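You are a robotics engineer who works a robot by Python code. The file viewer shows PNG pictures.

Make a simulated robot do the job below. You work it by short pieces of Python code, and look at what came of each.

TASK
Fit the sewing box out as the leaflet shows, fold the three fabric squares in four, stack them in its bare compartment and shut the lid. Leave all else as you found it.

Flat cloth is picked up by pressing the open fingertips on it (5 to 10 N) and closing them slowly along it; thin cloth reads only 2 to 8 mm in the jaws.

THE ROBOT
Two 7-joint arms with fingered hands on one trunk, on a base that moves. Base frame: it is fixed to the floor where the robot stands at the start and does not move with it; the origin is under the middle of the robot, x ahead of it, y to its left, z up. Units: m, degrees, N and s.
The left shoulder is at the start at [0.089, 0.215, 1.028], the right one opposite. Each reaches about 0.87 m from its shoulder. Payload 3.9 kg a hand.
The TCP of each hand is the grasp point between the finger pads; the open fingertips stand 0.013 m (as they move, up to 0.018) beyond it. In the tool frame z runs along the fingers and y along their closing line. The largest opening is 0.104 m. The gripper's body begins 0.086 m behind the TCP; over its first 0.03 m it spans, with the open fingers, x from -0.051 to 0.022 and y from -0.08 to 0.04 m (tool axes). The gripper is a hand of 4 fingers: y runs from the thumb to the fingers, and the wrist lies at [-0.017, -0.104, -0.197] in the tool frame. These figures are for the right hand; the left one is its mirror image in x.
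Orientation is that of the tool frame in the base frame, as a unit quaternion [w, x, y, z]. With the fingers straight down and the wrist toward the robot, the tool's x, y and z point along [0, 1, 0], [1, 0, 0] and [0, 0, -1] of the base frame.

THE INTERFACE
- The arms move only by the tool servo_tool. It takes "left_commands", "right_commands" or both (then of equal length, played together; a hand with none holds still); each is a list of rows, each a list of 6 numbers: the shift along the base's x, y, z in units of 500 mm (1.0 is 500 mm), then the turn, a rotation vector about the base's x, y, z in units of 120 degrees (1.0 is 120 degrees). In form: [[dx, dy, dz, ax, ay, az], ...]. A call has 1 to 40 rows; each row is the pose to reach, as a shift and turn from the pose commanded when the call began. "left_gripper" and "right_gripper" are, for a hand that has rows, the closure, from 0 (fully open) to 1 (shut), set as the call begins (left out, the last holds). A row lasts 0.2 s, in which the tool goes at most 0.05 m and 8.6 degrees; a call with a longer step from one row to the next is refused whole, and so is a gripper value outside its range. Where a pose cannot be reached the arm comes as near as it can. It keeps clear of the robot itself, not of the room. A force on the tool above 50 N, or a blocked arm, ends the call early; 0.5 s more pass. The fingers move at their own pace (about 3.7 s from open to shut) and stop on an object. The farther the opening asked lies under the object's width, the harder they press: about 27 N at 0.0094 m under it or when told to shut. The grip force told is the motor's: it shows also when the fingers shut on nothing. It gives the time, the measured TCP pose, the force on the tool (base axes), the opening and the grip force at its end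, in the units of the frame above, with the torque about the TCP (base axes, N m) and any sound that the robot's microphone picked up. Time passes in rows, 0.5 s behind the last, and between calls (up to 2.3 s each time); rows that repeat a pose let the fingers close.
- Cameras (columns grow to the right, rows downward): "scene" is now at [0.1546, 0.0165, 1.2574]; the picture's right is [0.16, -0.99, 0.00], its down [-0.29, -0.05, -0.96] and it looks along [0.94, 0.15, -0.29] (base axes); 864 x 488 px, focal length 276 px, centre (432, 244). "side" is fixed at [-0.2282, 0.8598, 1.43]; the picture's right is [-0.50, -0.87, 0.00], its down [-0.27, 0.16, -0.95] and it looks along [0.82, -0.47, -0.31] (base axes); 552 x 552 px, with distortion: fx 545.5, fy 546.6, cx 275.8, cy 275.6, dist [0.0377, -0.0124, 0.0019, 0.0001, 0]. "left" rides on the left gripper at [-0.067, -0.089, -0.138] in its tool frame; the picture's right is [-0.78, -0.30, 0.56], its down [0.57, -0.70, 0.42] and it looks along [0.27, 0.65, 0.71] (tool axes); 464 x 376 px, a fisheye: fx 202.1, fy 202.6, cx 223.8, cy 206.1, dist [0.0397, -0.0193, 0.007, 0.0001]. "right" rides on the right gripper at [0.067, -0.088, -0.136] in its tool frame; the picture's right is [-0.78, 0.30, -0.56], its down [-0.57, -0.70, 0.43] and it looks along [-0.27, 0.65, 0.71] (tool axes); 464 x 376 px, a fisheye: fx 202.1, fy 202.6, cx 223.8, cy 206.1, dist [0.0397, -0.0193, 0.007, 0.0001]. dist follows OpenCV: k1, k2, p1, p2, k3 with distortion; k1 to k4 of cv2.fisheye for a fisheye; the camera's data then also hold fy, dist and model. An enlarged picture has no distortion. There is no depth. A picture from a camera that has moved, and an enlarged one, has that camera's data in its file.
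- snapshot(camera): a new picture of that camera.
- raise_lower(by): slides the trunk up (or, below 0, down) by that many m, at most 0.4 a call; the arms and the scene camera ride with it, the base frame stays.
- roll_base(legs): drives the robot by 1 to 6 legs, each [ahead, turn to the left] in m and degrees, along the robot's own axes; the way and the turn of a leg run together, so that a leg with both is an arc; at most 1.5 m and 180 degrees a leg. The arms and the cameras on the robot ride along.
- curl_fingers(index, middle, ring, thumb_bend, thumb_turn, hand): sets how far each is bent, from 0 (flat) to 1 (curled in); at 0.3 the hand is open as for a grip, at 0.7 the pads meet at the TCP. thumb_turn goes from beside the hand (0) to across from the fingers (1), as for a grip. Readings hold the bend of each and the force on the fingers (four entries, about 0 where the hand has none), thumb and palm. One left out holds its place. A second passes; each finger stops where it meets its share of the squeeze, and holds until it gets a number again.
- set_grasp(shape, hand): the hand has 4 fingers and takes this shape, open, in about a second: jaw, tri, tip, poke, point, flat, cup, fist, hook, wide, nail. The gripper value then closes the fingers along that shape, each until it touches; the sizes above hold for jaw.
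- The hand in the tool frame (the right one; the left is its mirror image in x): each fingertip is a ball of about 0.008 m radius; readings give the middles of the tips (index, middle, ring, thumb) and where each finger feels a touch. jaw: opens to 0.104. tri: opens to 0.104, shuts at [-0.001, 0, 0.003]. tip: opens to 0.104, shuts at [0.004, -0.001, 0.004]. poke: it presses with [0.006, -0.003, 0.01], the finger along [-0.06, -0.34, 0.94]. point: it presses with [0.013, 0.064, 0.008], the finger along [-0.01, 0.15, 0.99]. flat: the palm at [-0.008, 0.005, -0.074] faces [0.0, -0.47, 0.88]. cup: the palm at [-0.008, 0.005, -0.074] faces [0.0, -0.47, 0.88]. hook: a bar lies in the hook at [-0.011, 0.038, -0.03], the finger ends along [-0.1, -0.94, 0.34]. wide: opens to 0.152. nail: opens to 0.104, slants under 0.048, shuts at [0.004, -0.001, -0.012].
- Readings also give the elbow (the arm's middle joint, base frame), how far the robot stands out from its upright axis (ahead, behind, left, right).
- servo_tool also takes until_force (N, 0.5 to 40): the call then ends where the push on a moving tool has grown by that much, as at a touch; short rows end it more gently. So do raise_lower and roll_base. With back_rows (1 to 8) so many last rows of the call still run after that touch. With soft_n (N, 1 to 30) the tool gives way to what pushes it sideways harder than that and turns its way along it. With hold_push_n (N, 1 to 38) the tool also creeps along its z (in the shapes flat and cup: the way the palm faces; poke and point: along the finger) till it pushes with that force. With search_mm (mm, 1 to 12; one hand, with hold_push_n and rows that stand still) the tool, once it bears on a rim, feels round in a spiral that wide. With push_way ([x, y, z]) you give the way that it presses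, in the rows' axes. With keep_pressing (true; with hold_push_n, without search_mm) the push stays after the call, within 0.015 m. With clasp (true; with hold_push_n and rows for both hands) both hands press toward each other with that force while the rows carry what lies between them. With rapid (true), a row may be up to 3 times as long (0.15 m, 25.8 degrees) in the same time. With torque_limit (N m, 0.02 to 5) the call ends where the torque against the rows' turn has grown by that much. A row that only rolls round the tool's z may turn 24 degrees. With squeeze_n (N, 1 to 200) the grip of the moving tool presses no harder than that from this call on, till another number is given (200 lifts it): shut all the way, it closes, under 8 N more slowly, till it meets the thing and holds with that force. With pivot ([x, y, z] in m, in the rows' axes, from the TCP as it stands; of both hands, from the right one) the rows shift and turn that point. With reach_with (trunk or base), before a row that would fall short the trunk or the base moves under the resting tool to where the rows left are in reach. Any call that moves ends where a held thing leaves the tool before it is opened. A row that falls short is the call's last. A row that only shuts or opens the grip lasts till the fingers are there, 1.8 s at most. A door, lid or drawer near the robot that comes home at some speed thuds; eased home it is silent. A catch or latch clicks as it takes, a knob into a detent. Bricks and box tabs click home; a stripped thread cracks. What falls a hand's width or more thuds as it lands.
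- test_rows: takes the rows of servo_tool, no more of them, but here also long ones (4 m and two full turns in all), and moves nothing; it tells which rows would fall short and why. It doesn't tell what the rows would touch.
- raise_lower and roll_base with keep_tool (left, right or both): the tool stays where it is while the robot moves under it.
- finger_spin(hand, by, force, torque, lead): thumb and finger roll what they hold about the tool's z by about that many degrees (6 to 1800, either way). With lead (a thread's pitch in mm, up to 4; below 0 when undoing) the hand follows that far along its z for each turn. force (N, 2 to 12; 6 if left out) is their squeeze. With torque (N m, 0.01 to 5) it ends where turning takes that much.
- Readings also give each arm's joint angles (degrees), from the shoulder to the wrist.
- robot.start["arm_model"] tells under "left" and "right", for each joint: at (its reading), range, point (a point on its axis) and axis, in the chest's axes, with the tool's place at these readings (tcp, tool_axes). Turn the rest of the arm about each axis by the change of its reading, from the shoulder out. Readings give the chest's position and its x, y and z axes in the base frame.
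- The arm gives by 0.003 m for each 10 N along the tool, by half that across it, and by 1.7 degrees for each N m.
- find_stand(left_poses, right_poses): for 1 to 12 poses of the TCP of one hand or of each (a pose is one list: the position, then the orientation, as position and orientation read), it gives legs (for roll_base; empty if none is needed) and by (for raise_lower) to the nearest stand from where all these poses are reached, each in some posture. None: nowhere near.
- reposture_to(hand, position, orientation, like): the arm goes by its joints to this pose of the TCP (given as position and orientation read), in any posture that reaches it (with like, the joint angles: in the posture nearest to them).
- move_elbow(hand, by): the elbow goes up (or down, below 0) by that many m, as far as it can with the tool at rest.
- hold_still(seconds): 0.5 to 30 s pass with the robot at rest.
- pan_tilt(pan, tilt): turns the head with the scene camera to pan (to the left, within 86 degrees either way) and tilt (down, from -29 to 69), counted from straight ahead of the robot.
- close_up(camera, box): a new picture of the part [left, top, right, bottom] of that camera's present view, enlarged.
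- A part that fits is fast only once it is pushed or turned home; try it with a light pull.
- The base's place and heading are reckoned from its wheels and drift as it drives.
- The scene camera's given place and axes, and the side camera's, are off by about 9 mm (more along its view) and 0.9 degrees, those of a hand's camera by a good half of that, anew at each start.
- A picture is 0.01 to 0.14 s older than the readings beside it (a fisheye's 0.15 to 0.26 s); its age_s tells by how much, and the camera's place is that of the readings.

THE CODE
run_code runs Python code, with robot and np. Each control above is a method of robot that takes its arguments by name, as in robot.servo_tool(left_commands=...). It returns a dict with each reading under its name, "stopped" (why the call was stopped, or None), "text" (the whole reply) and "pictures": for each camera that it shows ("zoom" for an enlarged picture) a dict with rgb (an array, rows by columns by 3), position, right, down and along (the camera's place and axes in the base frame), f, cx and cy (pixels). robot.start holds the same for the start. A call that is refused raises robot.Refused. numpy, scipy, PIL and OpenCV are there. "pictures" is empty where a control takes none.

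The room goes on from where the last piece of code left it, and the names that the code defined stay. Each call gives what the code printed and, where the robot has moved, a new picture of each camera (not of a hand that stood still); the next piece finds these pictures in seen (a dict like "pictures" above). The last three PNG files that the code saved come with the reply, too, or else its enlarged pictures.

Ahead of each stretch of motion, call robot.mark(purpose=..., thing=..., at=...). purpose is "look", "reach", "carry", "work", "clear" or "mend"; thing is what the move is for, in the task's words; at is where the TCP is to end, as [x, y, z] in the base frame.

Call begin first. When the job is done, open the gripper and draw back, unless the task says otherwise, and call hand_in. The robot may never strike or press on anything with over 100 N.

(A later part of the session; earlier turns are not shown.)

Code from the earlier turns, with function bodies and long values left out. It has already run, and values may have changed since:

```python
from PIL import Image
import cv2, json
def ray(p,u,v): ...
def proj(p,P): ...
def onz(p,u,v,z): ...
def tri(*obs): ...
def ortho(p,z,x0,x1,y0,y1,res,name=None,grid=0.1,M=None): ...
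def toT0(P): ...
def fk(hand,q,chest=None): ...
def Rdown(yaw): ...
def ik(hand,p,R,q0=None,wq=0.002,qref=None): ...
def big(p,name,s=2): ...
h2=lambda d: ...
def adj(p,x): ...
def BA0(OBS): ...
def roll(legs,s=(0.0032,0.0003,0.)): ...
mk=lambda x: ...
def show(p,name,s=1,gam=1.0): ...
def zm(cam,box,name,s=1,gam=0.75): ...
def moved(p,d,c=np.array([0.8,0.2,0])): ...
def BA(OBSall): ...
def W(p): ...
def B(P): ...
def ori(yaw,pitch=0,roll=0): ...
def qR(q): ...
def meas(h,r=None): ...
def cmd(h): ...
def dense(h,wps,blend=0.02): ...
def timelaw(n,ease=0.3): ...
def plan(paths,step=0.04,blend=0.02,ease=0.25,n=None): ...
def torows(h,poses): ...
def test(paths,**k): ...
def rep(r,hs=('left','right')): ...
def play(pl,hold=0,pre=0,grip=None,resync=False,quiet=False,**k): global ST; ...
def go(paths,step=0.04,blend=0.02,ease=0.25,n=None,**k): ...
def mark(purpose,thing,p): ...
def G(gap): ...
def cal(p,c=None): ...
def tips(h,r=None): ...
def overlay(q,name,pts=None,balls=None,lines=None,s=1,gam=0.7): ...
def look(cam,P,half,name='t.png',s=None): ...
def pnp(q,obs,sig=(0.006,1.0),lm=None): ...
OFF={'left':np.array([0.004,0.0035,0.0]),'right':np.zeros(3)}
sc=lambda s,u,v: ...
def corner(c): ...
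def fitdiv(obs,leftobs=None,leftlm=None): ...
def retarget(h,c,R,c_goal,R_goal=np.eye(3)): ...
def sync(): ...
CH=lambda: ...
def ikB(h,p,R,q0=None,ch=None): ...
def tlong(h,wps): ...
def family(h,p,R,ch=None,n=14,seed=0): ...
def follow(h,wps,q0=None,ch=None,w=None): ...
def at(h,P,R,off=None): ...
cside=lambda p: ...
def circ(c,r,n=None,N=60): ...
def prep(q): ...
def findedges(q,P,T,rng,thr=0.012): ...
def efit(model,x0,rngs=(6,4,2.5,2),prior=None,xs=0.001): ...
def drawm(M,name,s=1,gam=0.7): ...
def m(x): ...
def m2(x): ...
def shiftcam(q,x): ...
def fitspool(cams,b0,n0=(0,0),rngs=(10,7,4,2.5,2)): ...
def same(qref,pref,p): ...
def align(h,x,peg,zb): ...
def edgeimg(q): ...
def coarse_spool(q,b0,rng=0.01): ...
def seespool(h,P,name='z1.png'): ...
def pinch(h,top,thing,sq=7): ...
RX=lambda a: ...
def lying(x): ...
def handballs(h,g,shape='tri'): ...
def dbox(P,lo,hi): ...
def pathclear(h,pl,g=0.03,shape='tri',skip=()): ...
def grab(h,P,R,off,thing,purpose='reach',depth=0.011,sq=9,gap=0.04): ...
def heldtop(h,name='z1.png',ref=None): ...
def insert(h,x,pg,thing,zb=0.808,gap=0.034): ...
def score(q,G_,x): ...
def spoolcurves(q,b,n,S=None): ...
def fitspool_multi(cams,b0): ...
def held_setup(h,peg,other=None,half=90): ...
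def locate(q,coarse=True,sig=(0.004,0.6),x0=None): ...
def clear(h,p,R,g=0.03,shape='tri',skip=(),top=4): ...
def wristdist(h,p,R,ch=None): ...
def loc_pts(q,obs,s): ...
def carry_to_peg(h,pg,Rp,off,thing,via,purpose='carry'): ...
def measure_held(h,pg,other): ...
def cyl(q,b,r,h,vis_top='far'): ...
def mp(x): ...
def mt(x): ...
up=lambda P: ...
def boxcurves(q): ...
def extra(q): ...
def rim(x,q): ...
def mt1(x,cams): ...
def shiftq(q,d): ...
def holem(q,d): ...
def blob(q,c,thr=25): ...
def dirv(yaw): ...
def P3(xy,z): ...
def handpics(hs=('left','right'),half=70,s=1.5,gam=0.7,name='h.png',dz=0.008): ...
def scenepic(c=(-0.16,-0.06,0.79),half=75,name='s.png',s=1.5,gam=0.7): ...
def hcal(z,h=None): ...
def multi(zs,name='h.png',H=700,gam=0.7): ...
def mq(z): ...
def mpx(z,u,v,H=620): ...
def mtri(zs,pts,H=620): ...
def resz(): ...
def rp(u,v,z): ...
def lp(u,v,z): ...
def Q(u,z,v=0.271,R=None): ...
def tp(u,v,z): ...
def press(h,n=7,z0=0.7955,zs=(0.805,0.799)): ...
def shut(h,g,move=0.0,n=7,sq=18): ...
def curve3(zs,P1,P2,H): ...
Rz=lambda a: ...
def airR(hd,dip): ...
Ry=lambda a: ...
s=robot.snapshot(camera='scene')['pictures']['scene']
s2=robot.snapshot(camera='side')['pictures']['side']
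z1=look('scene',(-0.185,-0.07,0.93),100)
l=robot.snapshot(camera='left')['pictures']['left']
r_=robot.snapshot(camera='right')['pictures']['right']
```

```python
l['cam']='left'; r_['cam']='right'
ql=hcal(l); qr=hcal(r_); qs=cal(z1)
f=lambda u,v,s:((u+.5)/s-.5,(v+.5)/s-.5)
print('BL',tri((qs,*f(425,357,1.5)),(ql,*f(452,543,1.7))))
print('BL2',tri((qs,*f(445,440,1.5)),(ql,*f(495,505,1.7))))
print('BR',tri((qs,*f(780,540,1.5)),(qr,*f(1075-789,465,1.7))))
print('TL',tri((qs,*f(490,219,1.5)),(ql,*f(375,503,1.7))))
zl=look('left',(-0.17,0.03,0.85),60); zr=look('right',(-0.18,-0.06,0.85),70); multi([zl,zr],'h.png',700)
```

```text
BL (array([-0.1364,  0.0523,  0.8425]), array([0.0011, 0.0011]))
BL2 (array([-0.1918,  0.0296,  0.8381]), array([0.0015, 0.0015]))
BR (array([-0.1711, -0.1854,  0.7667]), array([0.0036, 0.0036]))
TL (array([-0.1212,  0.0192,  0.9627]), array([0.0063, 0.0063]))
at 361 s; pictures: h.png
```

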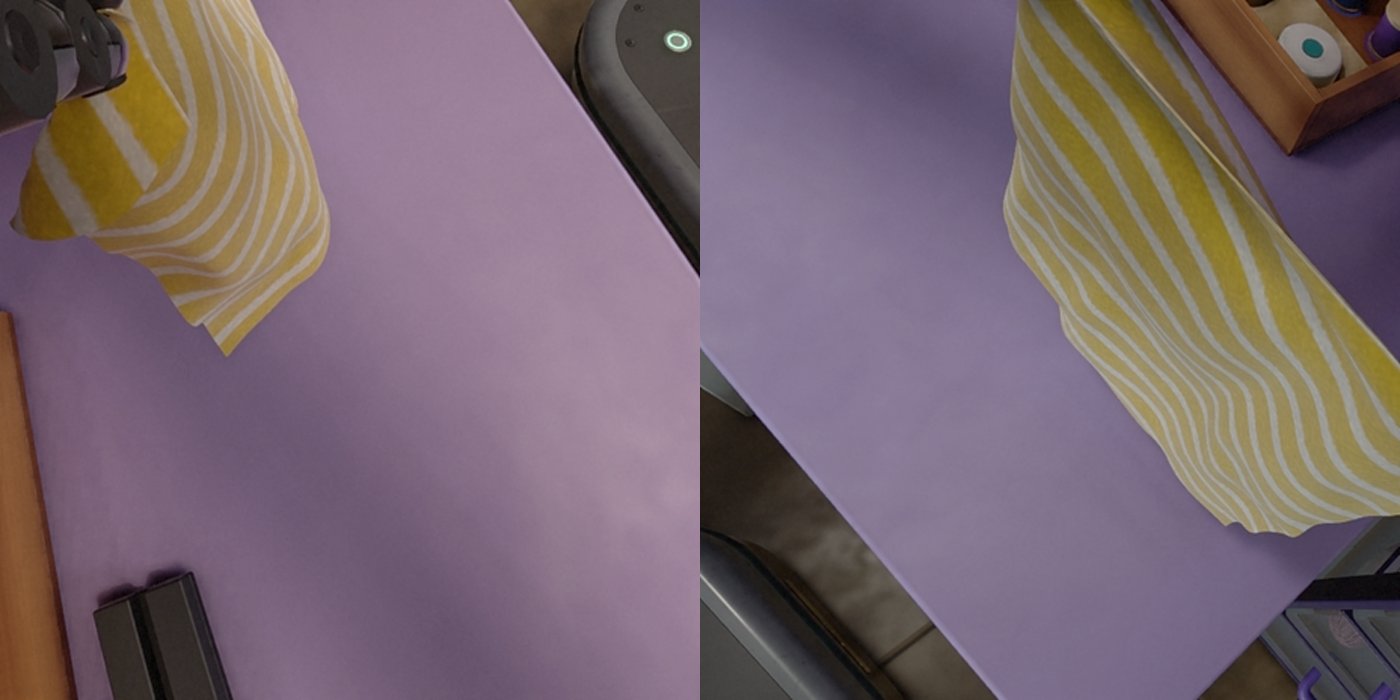

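```python
def pair(u,dv,z,a=0,ar=None,w=0.172,dzl=0,dul=0):
    ar=a if ar is None else ar
    return {'left':(np.array([u+dul,0.004+dv,z+dzl]),Ry(a)@ori(-85)),'right':(np.array([u,0.004+dv-w,z]),Ry(ar)@ori(20))}
def two(*ps): return {h:[p[h] for p in ps] for h in('left','right')}
pa=two(pair(-0.25,0.06,1.072,18),pair(-0.245,0.06,1.045,18,dzl=-0.008),pair(-0.165,0.02,0.985,10,dzl=-0.008))
for h in pa: print(h,[round(wristdist(h,*w),3) for w in pa[h]]); follow(h,pa[h])
test(pa,step=0.02)
```

```text
left [np.float64(0.403), np.float64(0.402), np.float64(0.455)]
    [-0.19  0.02  1.07] [ 70.  56. -44. 112. 112. -77. -12.] 0.0 elbow [-0.36  0.39  1.16]
    [-0.24  0.06  1.04] [ 62.  66. -40. 120. 121. -78. -13.] 0.0 elbow [-0.4   0.43  1.15]
    [-0.17  0.03  0.98] [ 63.  55. -49. 109. 107. -73. -20.] 0.0 elbow [-0.36  0.39  1.12]
    [-0.16  0.02  0.98] [ 63.  53. -50. 107. 106. -72. -21.] 0.0 elbow [-0.36  0.39  1.12]
right [np.float64(0.325), np.float64(0.321), np.float64(0.354)]
    [-0.19 -0.16  1.07] [ 48.  74. -23. 136.  82. -89.  49.] 0.0 elbow [-0.43 -0.48  1.14]
    [-0.24 -0.11  1.05] [ 53.  67. -30. 140.  85. -95.  61.] 0.0 elbow [-0.4  -0.46  1.13]
    [-0.17 -0.14  0.99] [ 45.  69. -36. 133.  69. -82.  50.] 0.0 elbow [-0.43 -0.47  1.11]
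    [-0.16 -0.15  0.98] [ 44.  69. -36. 132.  68. -81.  49.] 0.0 elbow [-0.43 -0.47  1.11]
15 rows: every row is in reach
left fingertips at the last pose, as now bent (base frame): [[0.713, 0.177, 0.974], [0.732, 0.177, 0.972], [0.762, 0.172, 1.035], [0.723, 0.188, 0.975]]
right fingertips at the last pose, as now bent (base frame): [[0.661, 0.028, 0.981], [0.658, 0.01, 0.981], [0.662, -0.013, 1.048], [0.654, 0.02, 0.983]]
at 361 s; pictures: scene, side
```

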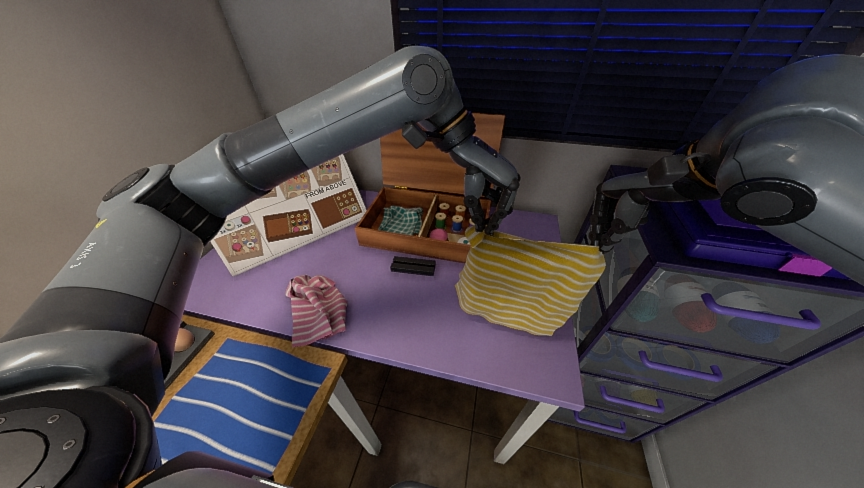

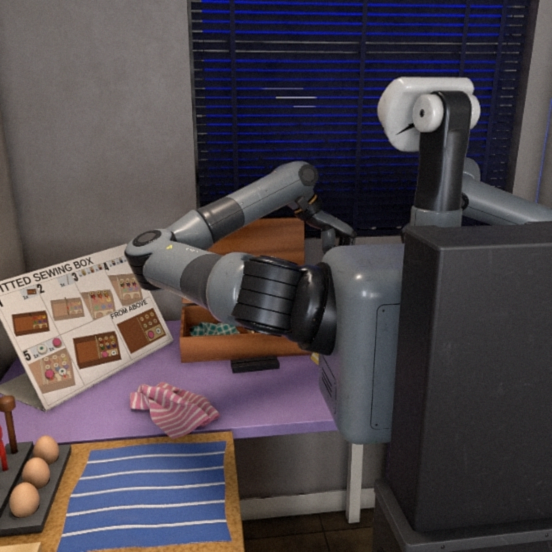

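```python
pa=two(pair(-0.225,0.04,1.083,14),pair(-0.25,0.06,1.078,18,dzl=-0.004),pair(-0.25,0.06,1.048,18,dzl=-0.01),pair(-0.165,0.02,0.985,10,dzl=-0.008))
mark('work','yellow fabric square',pa['left'][-1][0])
r=go(pa,step=0.018,blend=0.012,hold=1)
z1=look('scene',(-0.185,-0.05,0.87),90); show(z1,'a.png',1.3,0.7)
zl=look('left',(-0.18,0.03,0.82),80); zr=look('right',(-0.18,-0.06,0.82),90); multi([zl,zr],'h.png',700)
```

```text
t 365.1 stopped None chest [-0.6694 -0.0107  1.1526]
  left p [-0.1653  0.0232  0.9775] yaw -84.8 z [-0.172 -0.003 -0.985] off [-0.3 -0.8  0.5] F [-0.3 -2.   0.3] gap 0.0 grip 17.6 ff [0.0, 0.1, 0.0, 0.0, 0.0, 0.1] 
    q [63.6, 53.8, -50.0, 107.9, 105.8, -71.9, -20.4] elbow [-0.36  0.39  1.12]
  right p [-0.1658 -0.1477  0.9851] yaw 20.4 z [-0.175 -0.001 -0.985] off [-0.8  0.3  0.1] F [-0.5  1.7 -0.2] gap 0.0 grip 18.3 ff [0.0, 0.1, 0.1, 0.1, 0.0, 0.0] 
    q [43.5, 69.0, -35.5, 132.3, 67.8, -81.4, 48.3] elbow [-0.43 -0.47  1.1 ]
  >> left joints allow a turn about the tool's z of: [150.0, -210.0]
  >> right joints allow a turn about the tool's z of: [160.0, -210.0]
at 365 s; pictures: scene, right, left, side, a.png, h.png
```

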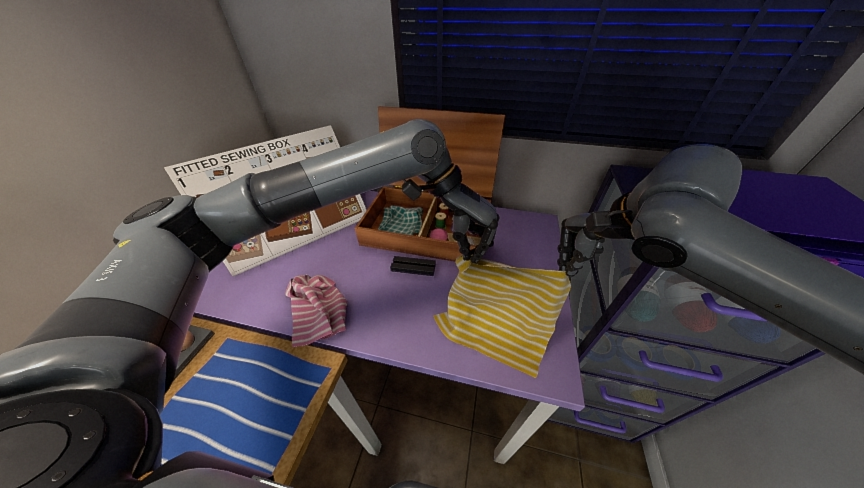

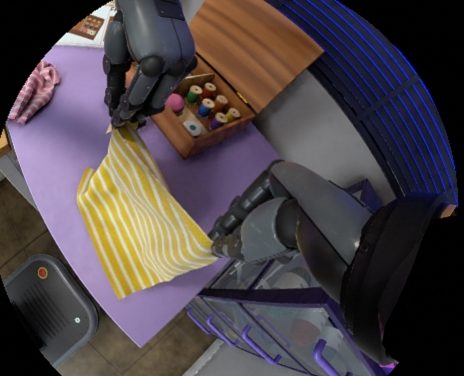

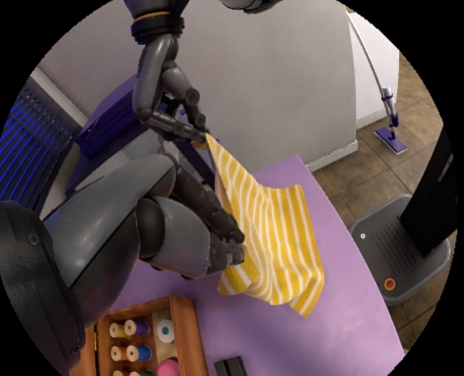

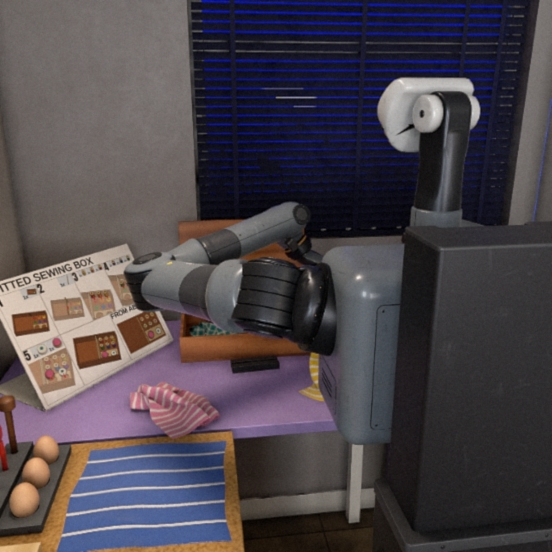

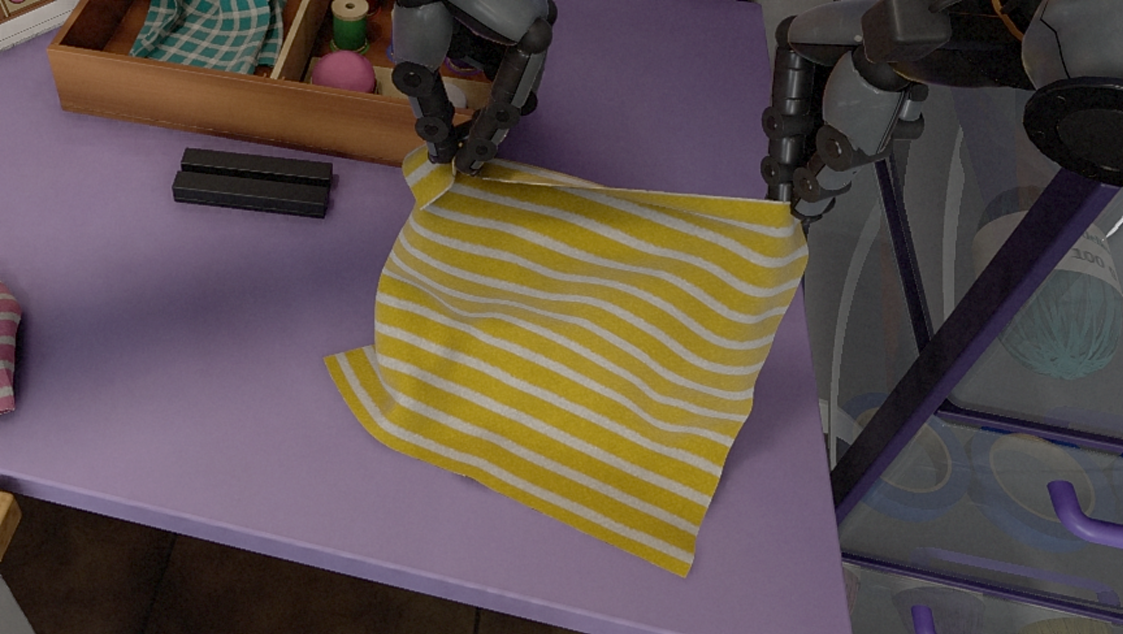

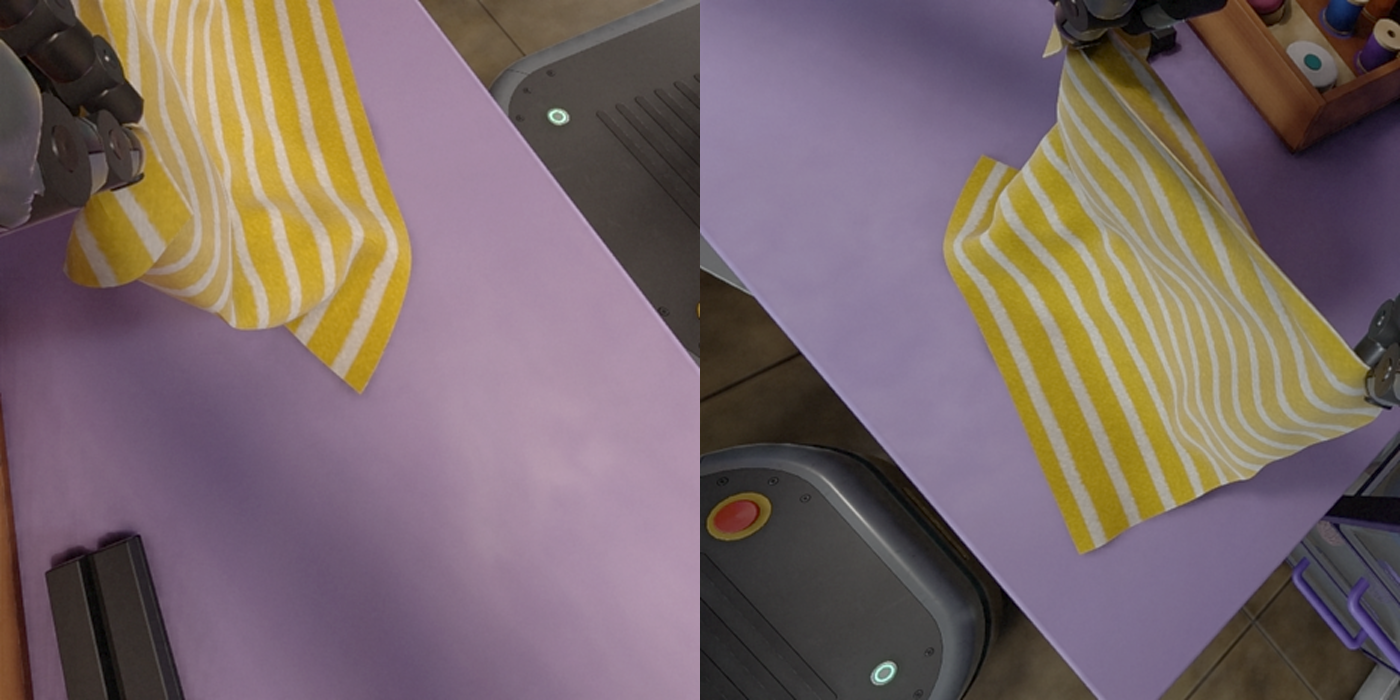

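```python
qs=cal(z1)
for n,p in dict(BL=(324,357),mid=(390,447),BR=(686,577),Rtouch=(722,470)).items(): print(n,onz(qs,*f(*p,1.3),0.781))
pa=two(pair(-0.10,0.005,0.978,4,dzl=0.0,dul=0.008,w=0.171),pair(-0.062,0.0,0.935,0,dul=0.012,w=0.171))
for h in pa: pathclear(h,plan(pa)[h],g=0.0)
mark('work','yellow fabric square',pa['left'][-1][0])
r=go(pa,step=0.018,blend=0.015,hold=1)
z1=look('scene',(-0.13,-0.05,0.83),80); show(z1,'a.png',1.3,0.7)
zl=look('left',(-0.15,0.03,0.80),80); zr=look('right',(-0.14,-0.05,0.80),95); multi([zl,zr],'h.png',700)
```

```text
BL [-0.1889  0.0942  0.781 ]
mid [-0.2424  0.0388  0.781 ]
BR [-0.2811 -0.1392  0.781 ]
Rtouch [-0.2104 -0.1628  0.781 ]
{'front': (84, 16, 4), 'rwall': (84, 16, 4), 'floor': (142, 16, 4), 'table': (144, 0, 4), 'holder': (212, 0, 0), 'leaflet': (374, 11, 4)}
{'drawers': (111, 9, 4), 'table': (144, 0, 4), 'front': (175, 14, 4), 'rwall': (175, 14, 4), 'leaflet': (575, 15, 4)}
t 367.8 stopped None chest [-0.6694 -0.0108  1.1536]
  left p [-0.0504  0.0033  0.9355] yaw -85.0 z [-0.004  0.001 -1.   ] off [-0.4 -0.7  0.5] F [-0.8 -2.8  0.2] gap 0.0 grip 18.1 ff [0.0, 0.0, 0.1, 0.0, 0.0, 0.1] 
    q [68.5, 39.3, -54.9, 82.8, 97.4, -68.1, -36.0] elbow [-0.32  0.32  1.11]
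  right p [-0.0624 -0.1672  0.935 ] yaw 19.9 z [-0.003 -0.003 -1.   ] off [-0.4 -0.2  0. ] F [ 0.   2.4 -0.1] gap 0.0 grip 17.9 ff [0.0, 0.0, 0.1, 0.0, 0.0, 0.1] 
    q [42.9, 61.4, -42.9, 115.7, 51.8, -67.9, 39.4] elbow [-0.41 -0.45  1.07]
  >> left joints allow a turn about the tool's z of: [50.0, -200.0]
  >> right joints allow a turn about the tool's z of: [130.0, -200.0]
at 368 s; pictures: scene, right, left, side, a.png, h.png
```

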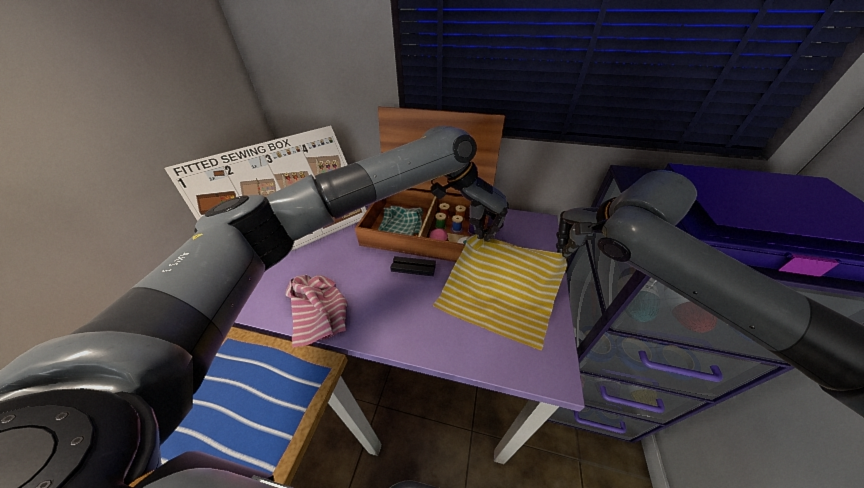

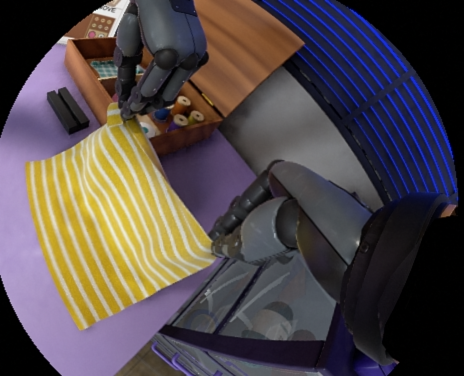

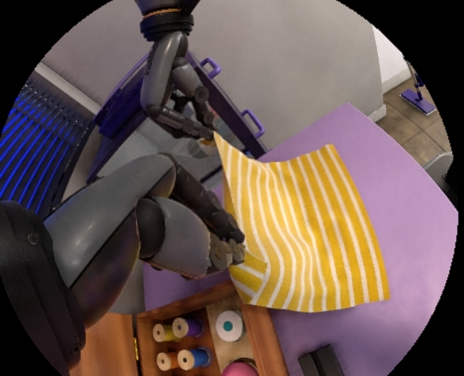

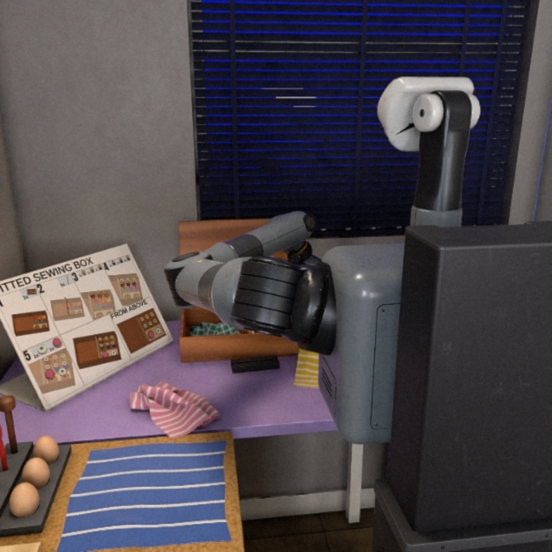

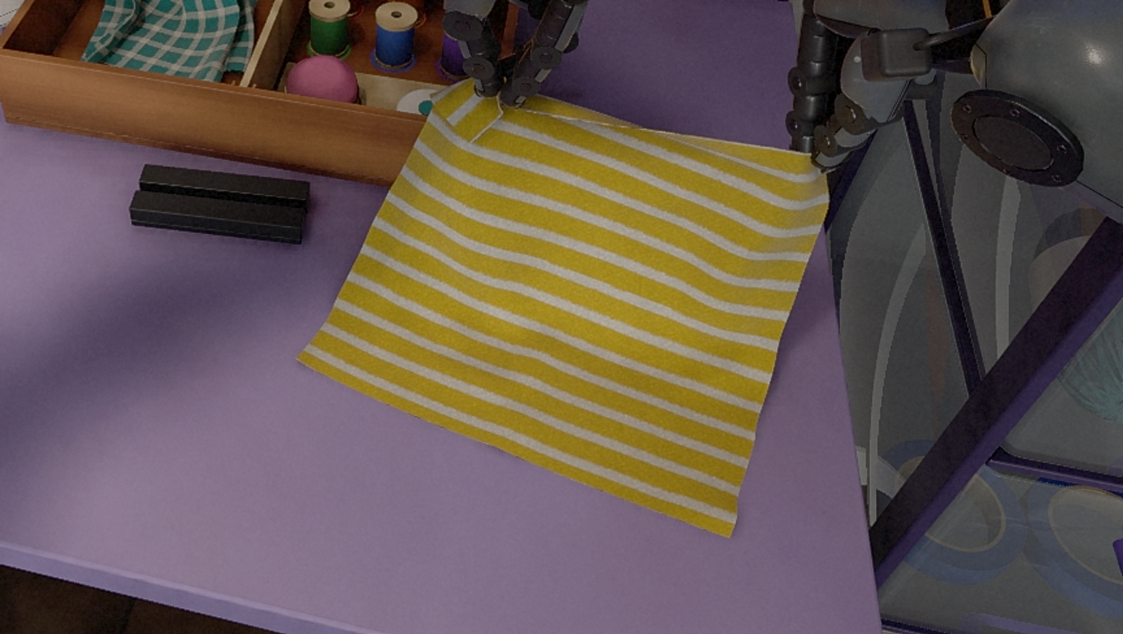

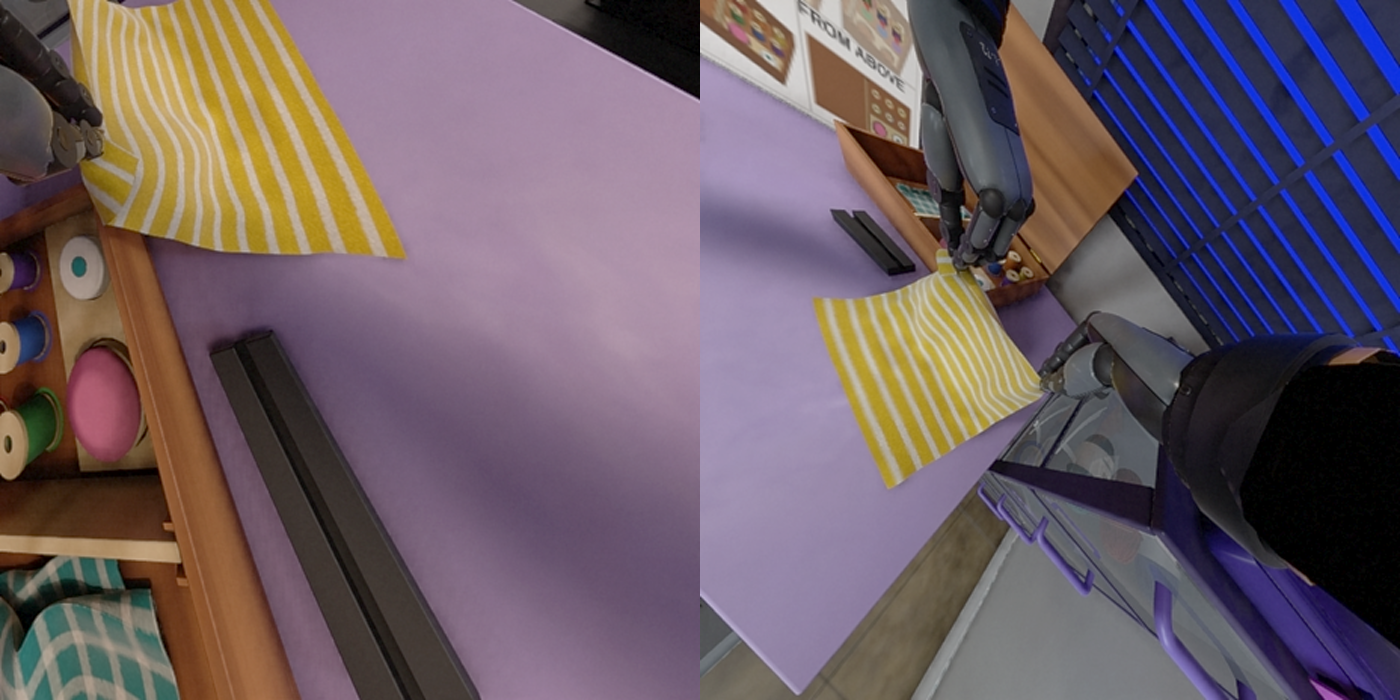

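```python
qs=cal(z1)
BLy=onz(qs,*f(297,360,1.3),0.780); BRy=onz(qs,*f(733,538,1.3),0.780); print(BLy,BRy,np.linalg.norm(BLy-BRy),np.degrees(np.arctan2(*(BLy-BRy)[[0,1]])))
for p in [(322,325),(345,282),(745,470),(757,420),(768,375)]: print(p,onz(qs,*f(*p,1.3),0.780))
za=look('scene',(-0.05,0.01,0.92),25); zb=look('left',(-0.05,0.01,0.915),45); zc=look('right',(-0.05,0.01,0.915),25); multi([za,zb,zc],'h.png',620)
zd=look('scene',(-0.06,-0.17,0.93),25); ze=look('left',(-0.06,-0.17,0.93),25); zf=look('right',(-0.06,-0.17,0.925),45); multi([zd,ze,zf],'g.png',620)
```

```text
[-0.1613  0.1028  0.78  ] [-0.2182 -0.1551  0.78  ] 0.26412971771466354 12.455455587207409
(322, 325) [-0.1319  0.0934  0.78  ]
(345, 282) [-0.0947  0.086   0.78  ]
(745, 470) [-0.1749 -0.1637  0.78  ]
(757, 420) [-0.1399 -0.1724  0.78  ]
(768, 375) [-0.106  -0.1809  0.78  ]
at 368 s; pictures: h.png, g.png
```

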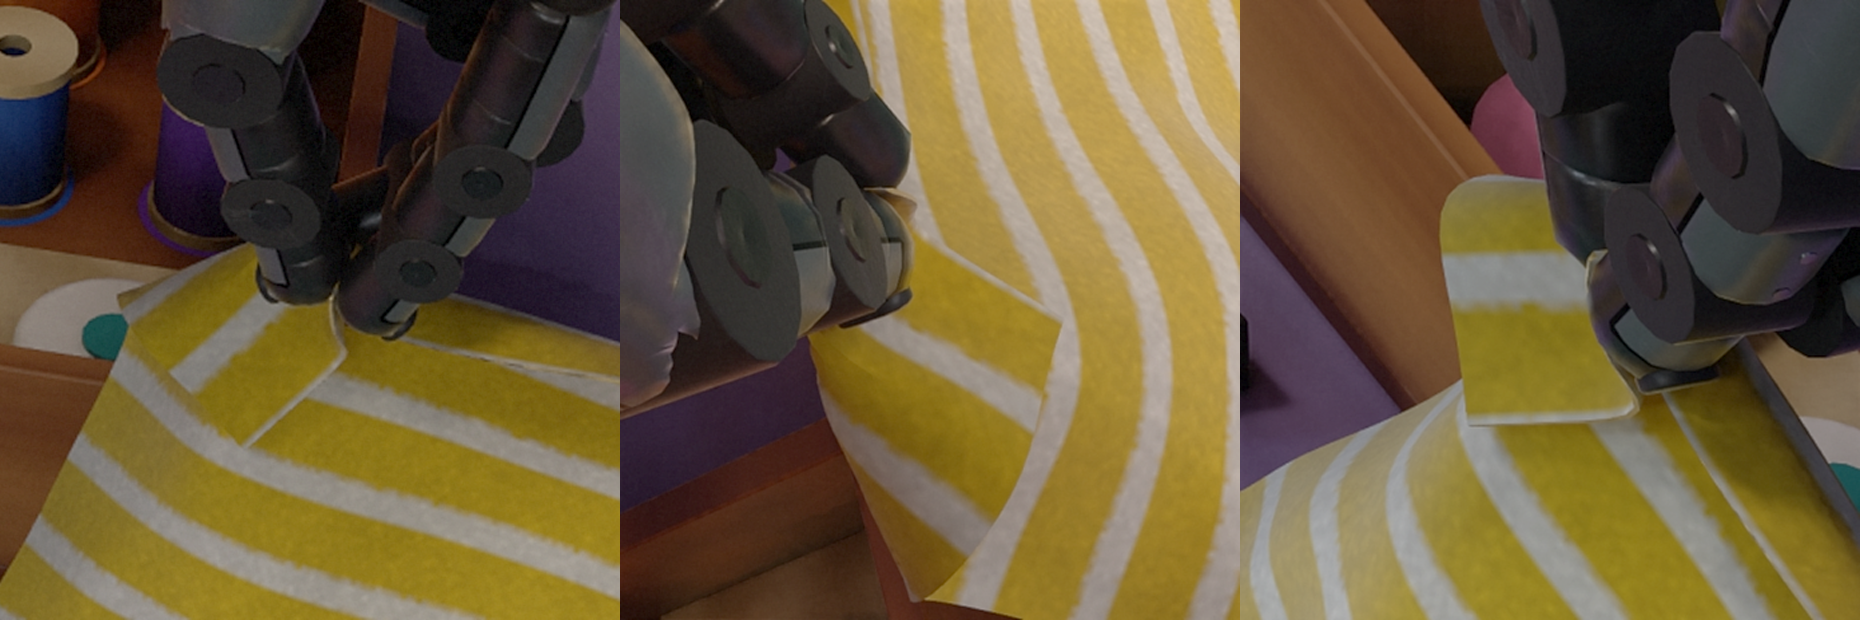

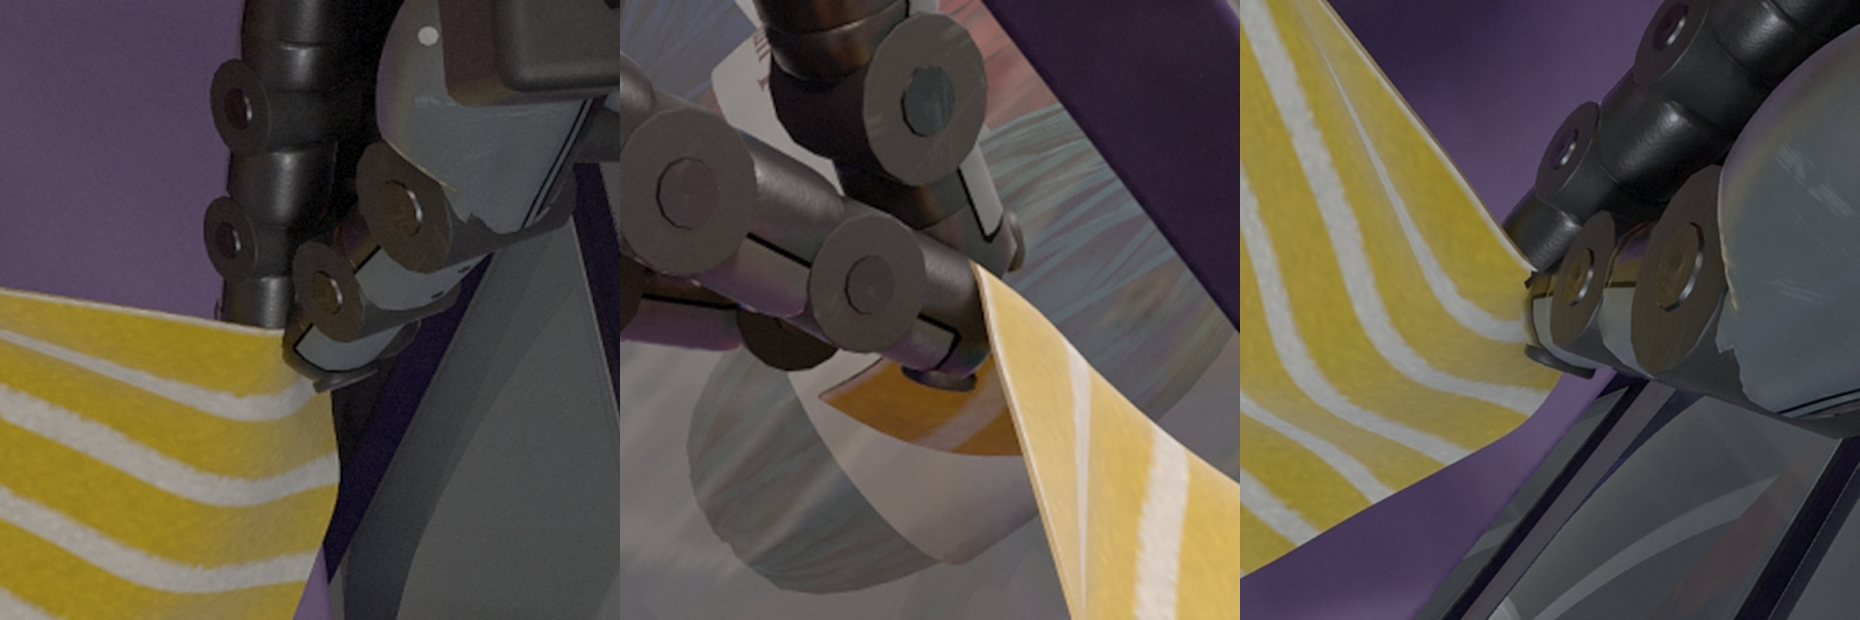

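```python
A,e=mtri([za,zb,zc],[(245,447),(1063,322),(1470,425)]); p,R=meas('left'); print('A',A,e,'tool',R.T@(A-p-OFF['left']))
A2,e=mtri([za,zb,zc],[(345,352),(930,243),(1637,410)]); print('edge kink',A2,e,'tool',R.T@(A2-p-OFF['left']))
A3,e=mtri([za,zb,zc],[(118,297),(915,600),None]); print('side kink',A3,e,'tool',R.T@(A3-p-OFF['left']))
p,R=meas('right')
o,d=ray(mq(ze),*mpx(ze,820,398))
for t in (0.26,0.27,0.28,0.29,0.30,0.31,0.32): print(t,(o+d*t).round(3),R.T@(o+d*t-p-OFF['right']))
```

```text
A [-0.0638  0.0182  0.8964] [1.  1.6 2.4] tool [-0.0152 -0.0122  0.0367]
edge kink [-0.0528  0.0036  0.9125] [1.5 3.5 2.5] tool [-0.0056  0.0032  0.0205]
side kink [-0.0337  0.047   0.9018] [0.6 0.6] tool [ 0.0172 -0.0383  0.0312]
0.26 [-0.053 -0.138  0.947] [ 0.0283  0.0175 -0.0122]
0.27 [-0.051 -0.147  0.942] [ 0.0196  0.0171 -0.0074]
0.28 [-0.048 -0.155  0.937] [ 0.0108  0.0166 -0.0027]
0.29 [-0.046 -0.164  0.932] [0.002  0.0161 0.0021]
0.3 [-0.043 -0.172  0.928] [-0.0068  0.0157  0.0069]
0.31 [-0.041 -0.18   0.923] [-0.0156  0.0152  0.0116]
0.32 [-0.038 -0.189  0.918] [-0.0244  0.0147  0.0164]
at 368 s; pictures: none, as the robot has not moved
```

```python
ev=(BLy-BRy); ev[2]=0; ev/=np.linalg.norm(ev); eu=np.array([ev[1],-ev[0],0])
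def S_(h,a,b,z,O=None): 
    O=BLy if O is None else O
    return P3(O+a*eu+b*ev-OFF[h],z)
def fw(a,db,z,yl,pl,yr,pr,ar=None,zr=None):
    return {'left':(S_('left',a,-0.055+db,z),ori(yl,pl)),'right':(S_('right',a if ar is None else ar,-0.231+db,z if zr is None else zr),ori(yr,pr))}
pa=two(fw(0.135,-0.008,0.905,-89,-2,15,4,ar=0.143),fw(0.09,0.008,0.882,-93,-8,10,14),fw(0.04,0.022,0.848,-96,-16,5,26),fw(0.018,0.02,0.828,-97,-20,2,33,zr=0.826),fw(0.008,0.0,0.803,-97,-20,0,35,ar=0.006,zr=0.806))
for h in pa: print(h,[round(wristdist(h,*w),3) for w in pa[h]],pa[h][-1][0]); pathclear(h,plan(pa,step=0.015)[h],g=0.0); follow(h,pa[h])
print(clear('right',*pa['right'][-1],g=0.03),clear('left',*pa['left'][-1],g=0.03))
_=test(pa,step=0.015)
```

```text
left [np.float64(0.554), np.float64(0.521), np.float64(0.483), np.float64(0.468), np.float64(0.466)] [-0.1683  0.0434  0.803 ]
{'table': (10, 13, 20), 'front': (58, 16, 4), 'rwall': (58, 16, 4), 'holder': (94, 0, 13), 'floor': (109, 16, 5), 'leaflet': (362, 11, 4)}
    [-0.05  0.01  0.92] [ 68.  38. -56.  81.  97. -69. -39.] 0.0 elbow [-0.32  0.32  1.11]
    [-0.12  0.05  0.86] [ 63.  45. -63.  96.  90. -71. -37.] 0.0 elbow [-0.34  0.35  1.1 ]
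    [-0.17  0.04  0.8 ] [ 60.  45. -70. 105.  79. -69. -30.] 0.0 elbow [-0.35  0.36  1.08]
right [np.float64(0.397), np.float64(0.332), np.float64(0.304), np.float64(0.312), np.float64(0.319)] [-0.2072 -0.1203  0.806 ]
{'table': (11, 0, 20), 'drawers': (107, 10, 3), 'front': (155, 14, 6), 'rwall': (155, 14, 6), 'leaflet': (550, 14, 12)}
    [-0.07 -0.16  0.92] [ 41.  61. -44. 117.  47. -67.  43.] 0.0 elbow [-0.42 -0.45  1.07]
    [-0.14 -0.12  0.87] [ 19.  55. -50. 130.  -1. -65.  69.] 0.0 elbow [-0.49 -0.45  0.99]
    [-0.2  -0.11  0.81] [  4.  49. -61. 123. -48. -64.  93.] 0.0 elbow [-0.56 -0.43  0.95]
    [-0.21 -0.12  0.81] [  2.  50. -61. 122. -51. -64.  95.] 0.0 elbow [-0.57 -0.44  0.95]
{'table': (3, 0), 'drawers': (175, 19), 'front': (204, 14), 'rwall': (204, 14)} {'table': (5, 13), 'holder': (105, 1), 'front': (123, 6), 'rwall': (123, 6)}
21 rows: every row is in reach
left fingertips at the last pose, as now bent (base frame): [[0.719, 0.2, 0.797], [0.737, 0.196, 0.8], [0.744, 0.17, 0.865], [0.729, 0.207, 0.803]]
right fingertips at the last pose, as now bent (base frame): [[0.637, 0.067, 0.805], [0.628, 0.051, 0.804], [0.58, 0.05, 0.856], [0.628, 0.062, 0.802]]
at 368 s; pictures: scene, side
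```

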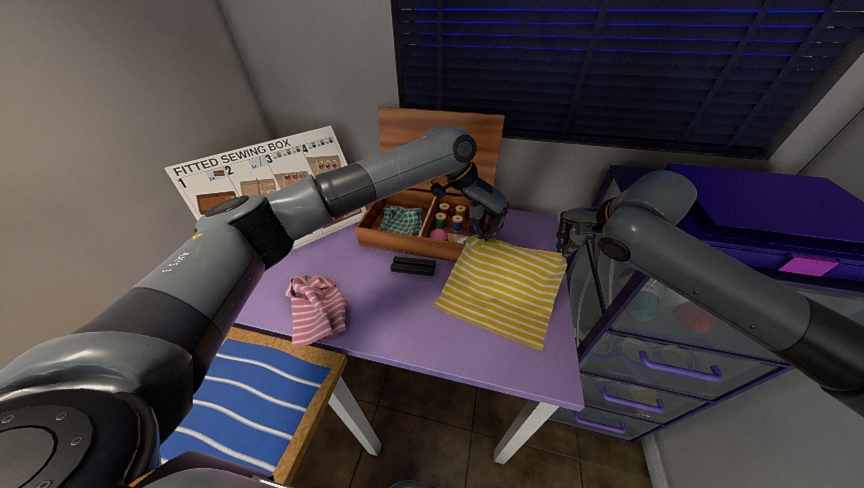

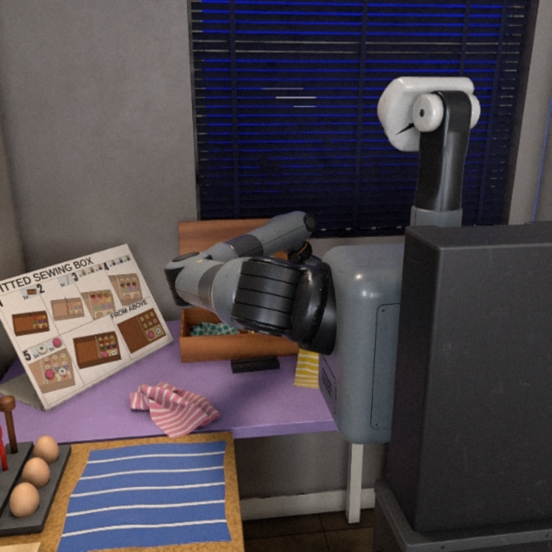

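```python
pa=two(fw(0.135,-0.008,0.905,-89,-2,15,4,ar=0.143),fw(0.09,0.008,0.882,-93,-8,10,14),fw(0.04,0.022,0.850,-96,-16,5,26),fw(0.018,0.02,0.832,-97,-20,2,33,zr=0.828))
mark('work','yellow fabric square',pa['left'][-1][0])
r=go(pa,step=0.016,hold=1)
z1=look('scene',(-0.13,-0.03,0.80),65); show(z1,'a.png',1.5,0.7)
zl=look('left',(-0.15,0.05,0.80),75); zr=look('right',(-0.19,-0.10,0.80),85); multi([zl,zr],'h.png',700)
```

```text
t 371.8 stopped None chest [-0.6693 -0.0108  1.1532]
  left p [-0.1545  0.0605  0.832 ] yaw -97.2 z [ 0.044  0.337 -0.94 ] off [-0.3 -0.2  0. ] F [-1.  -2.4  0.3] gap 0.0 grip 17.5 ff [0.0, 0.0, 0.0, 0.0, 0.0, 0.0] 
    q [61.7, 47.6, -67.5, 104.8, 83.6, -72.0, -32.2] elbow [-0.35  0.37  1.09]
  right p [-0.1918 -0.1039  0.8277] yaw 2.0 z [ 0.541  0.015 -0.841] off [-0.6 -0.5 -0.3] F [-0.4  3.1 -0.3] gap 0.0 grip 17.8 ff [0.0, 0.1, 0.0, 0.0, 0.0, 0.1] 
    q [6.8, 48.9, -60.7, 124.6, -43.1, -65.3, 88.3] elbow [-0.54 -0.43  0.95]
  >> left joints allow a turn about the tool's z of: [150.0, -120.0]
  >> right joints allow a turn about the tool's z of: [100.0, -120.0]
at 372 s; pictures: scene, right, left, side, a.png, h.png
```

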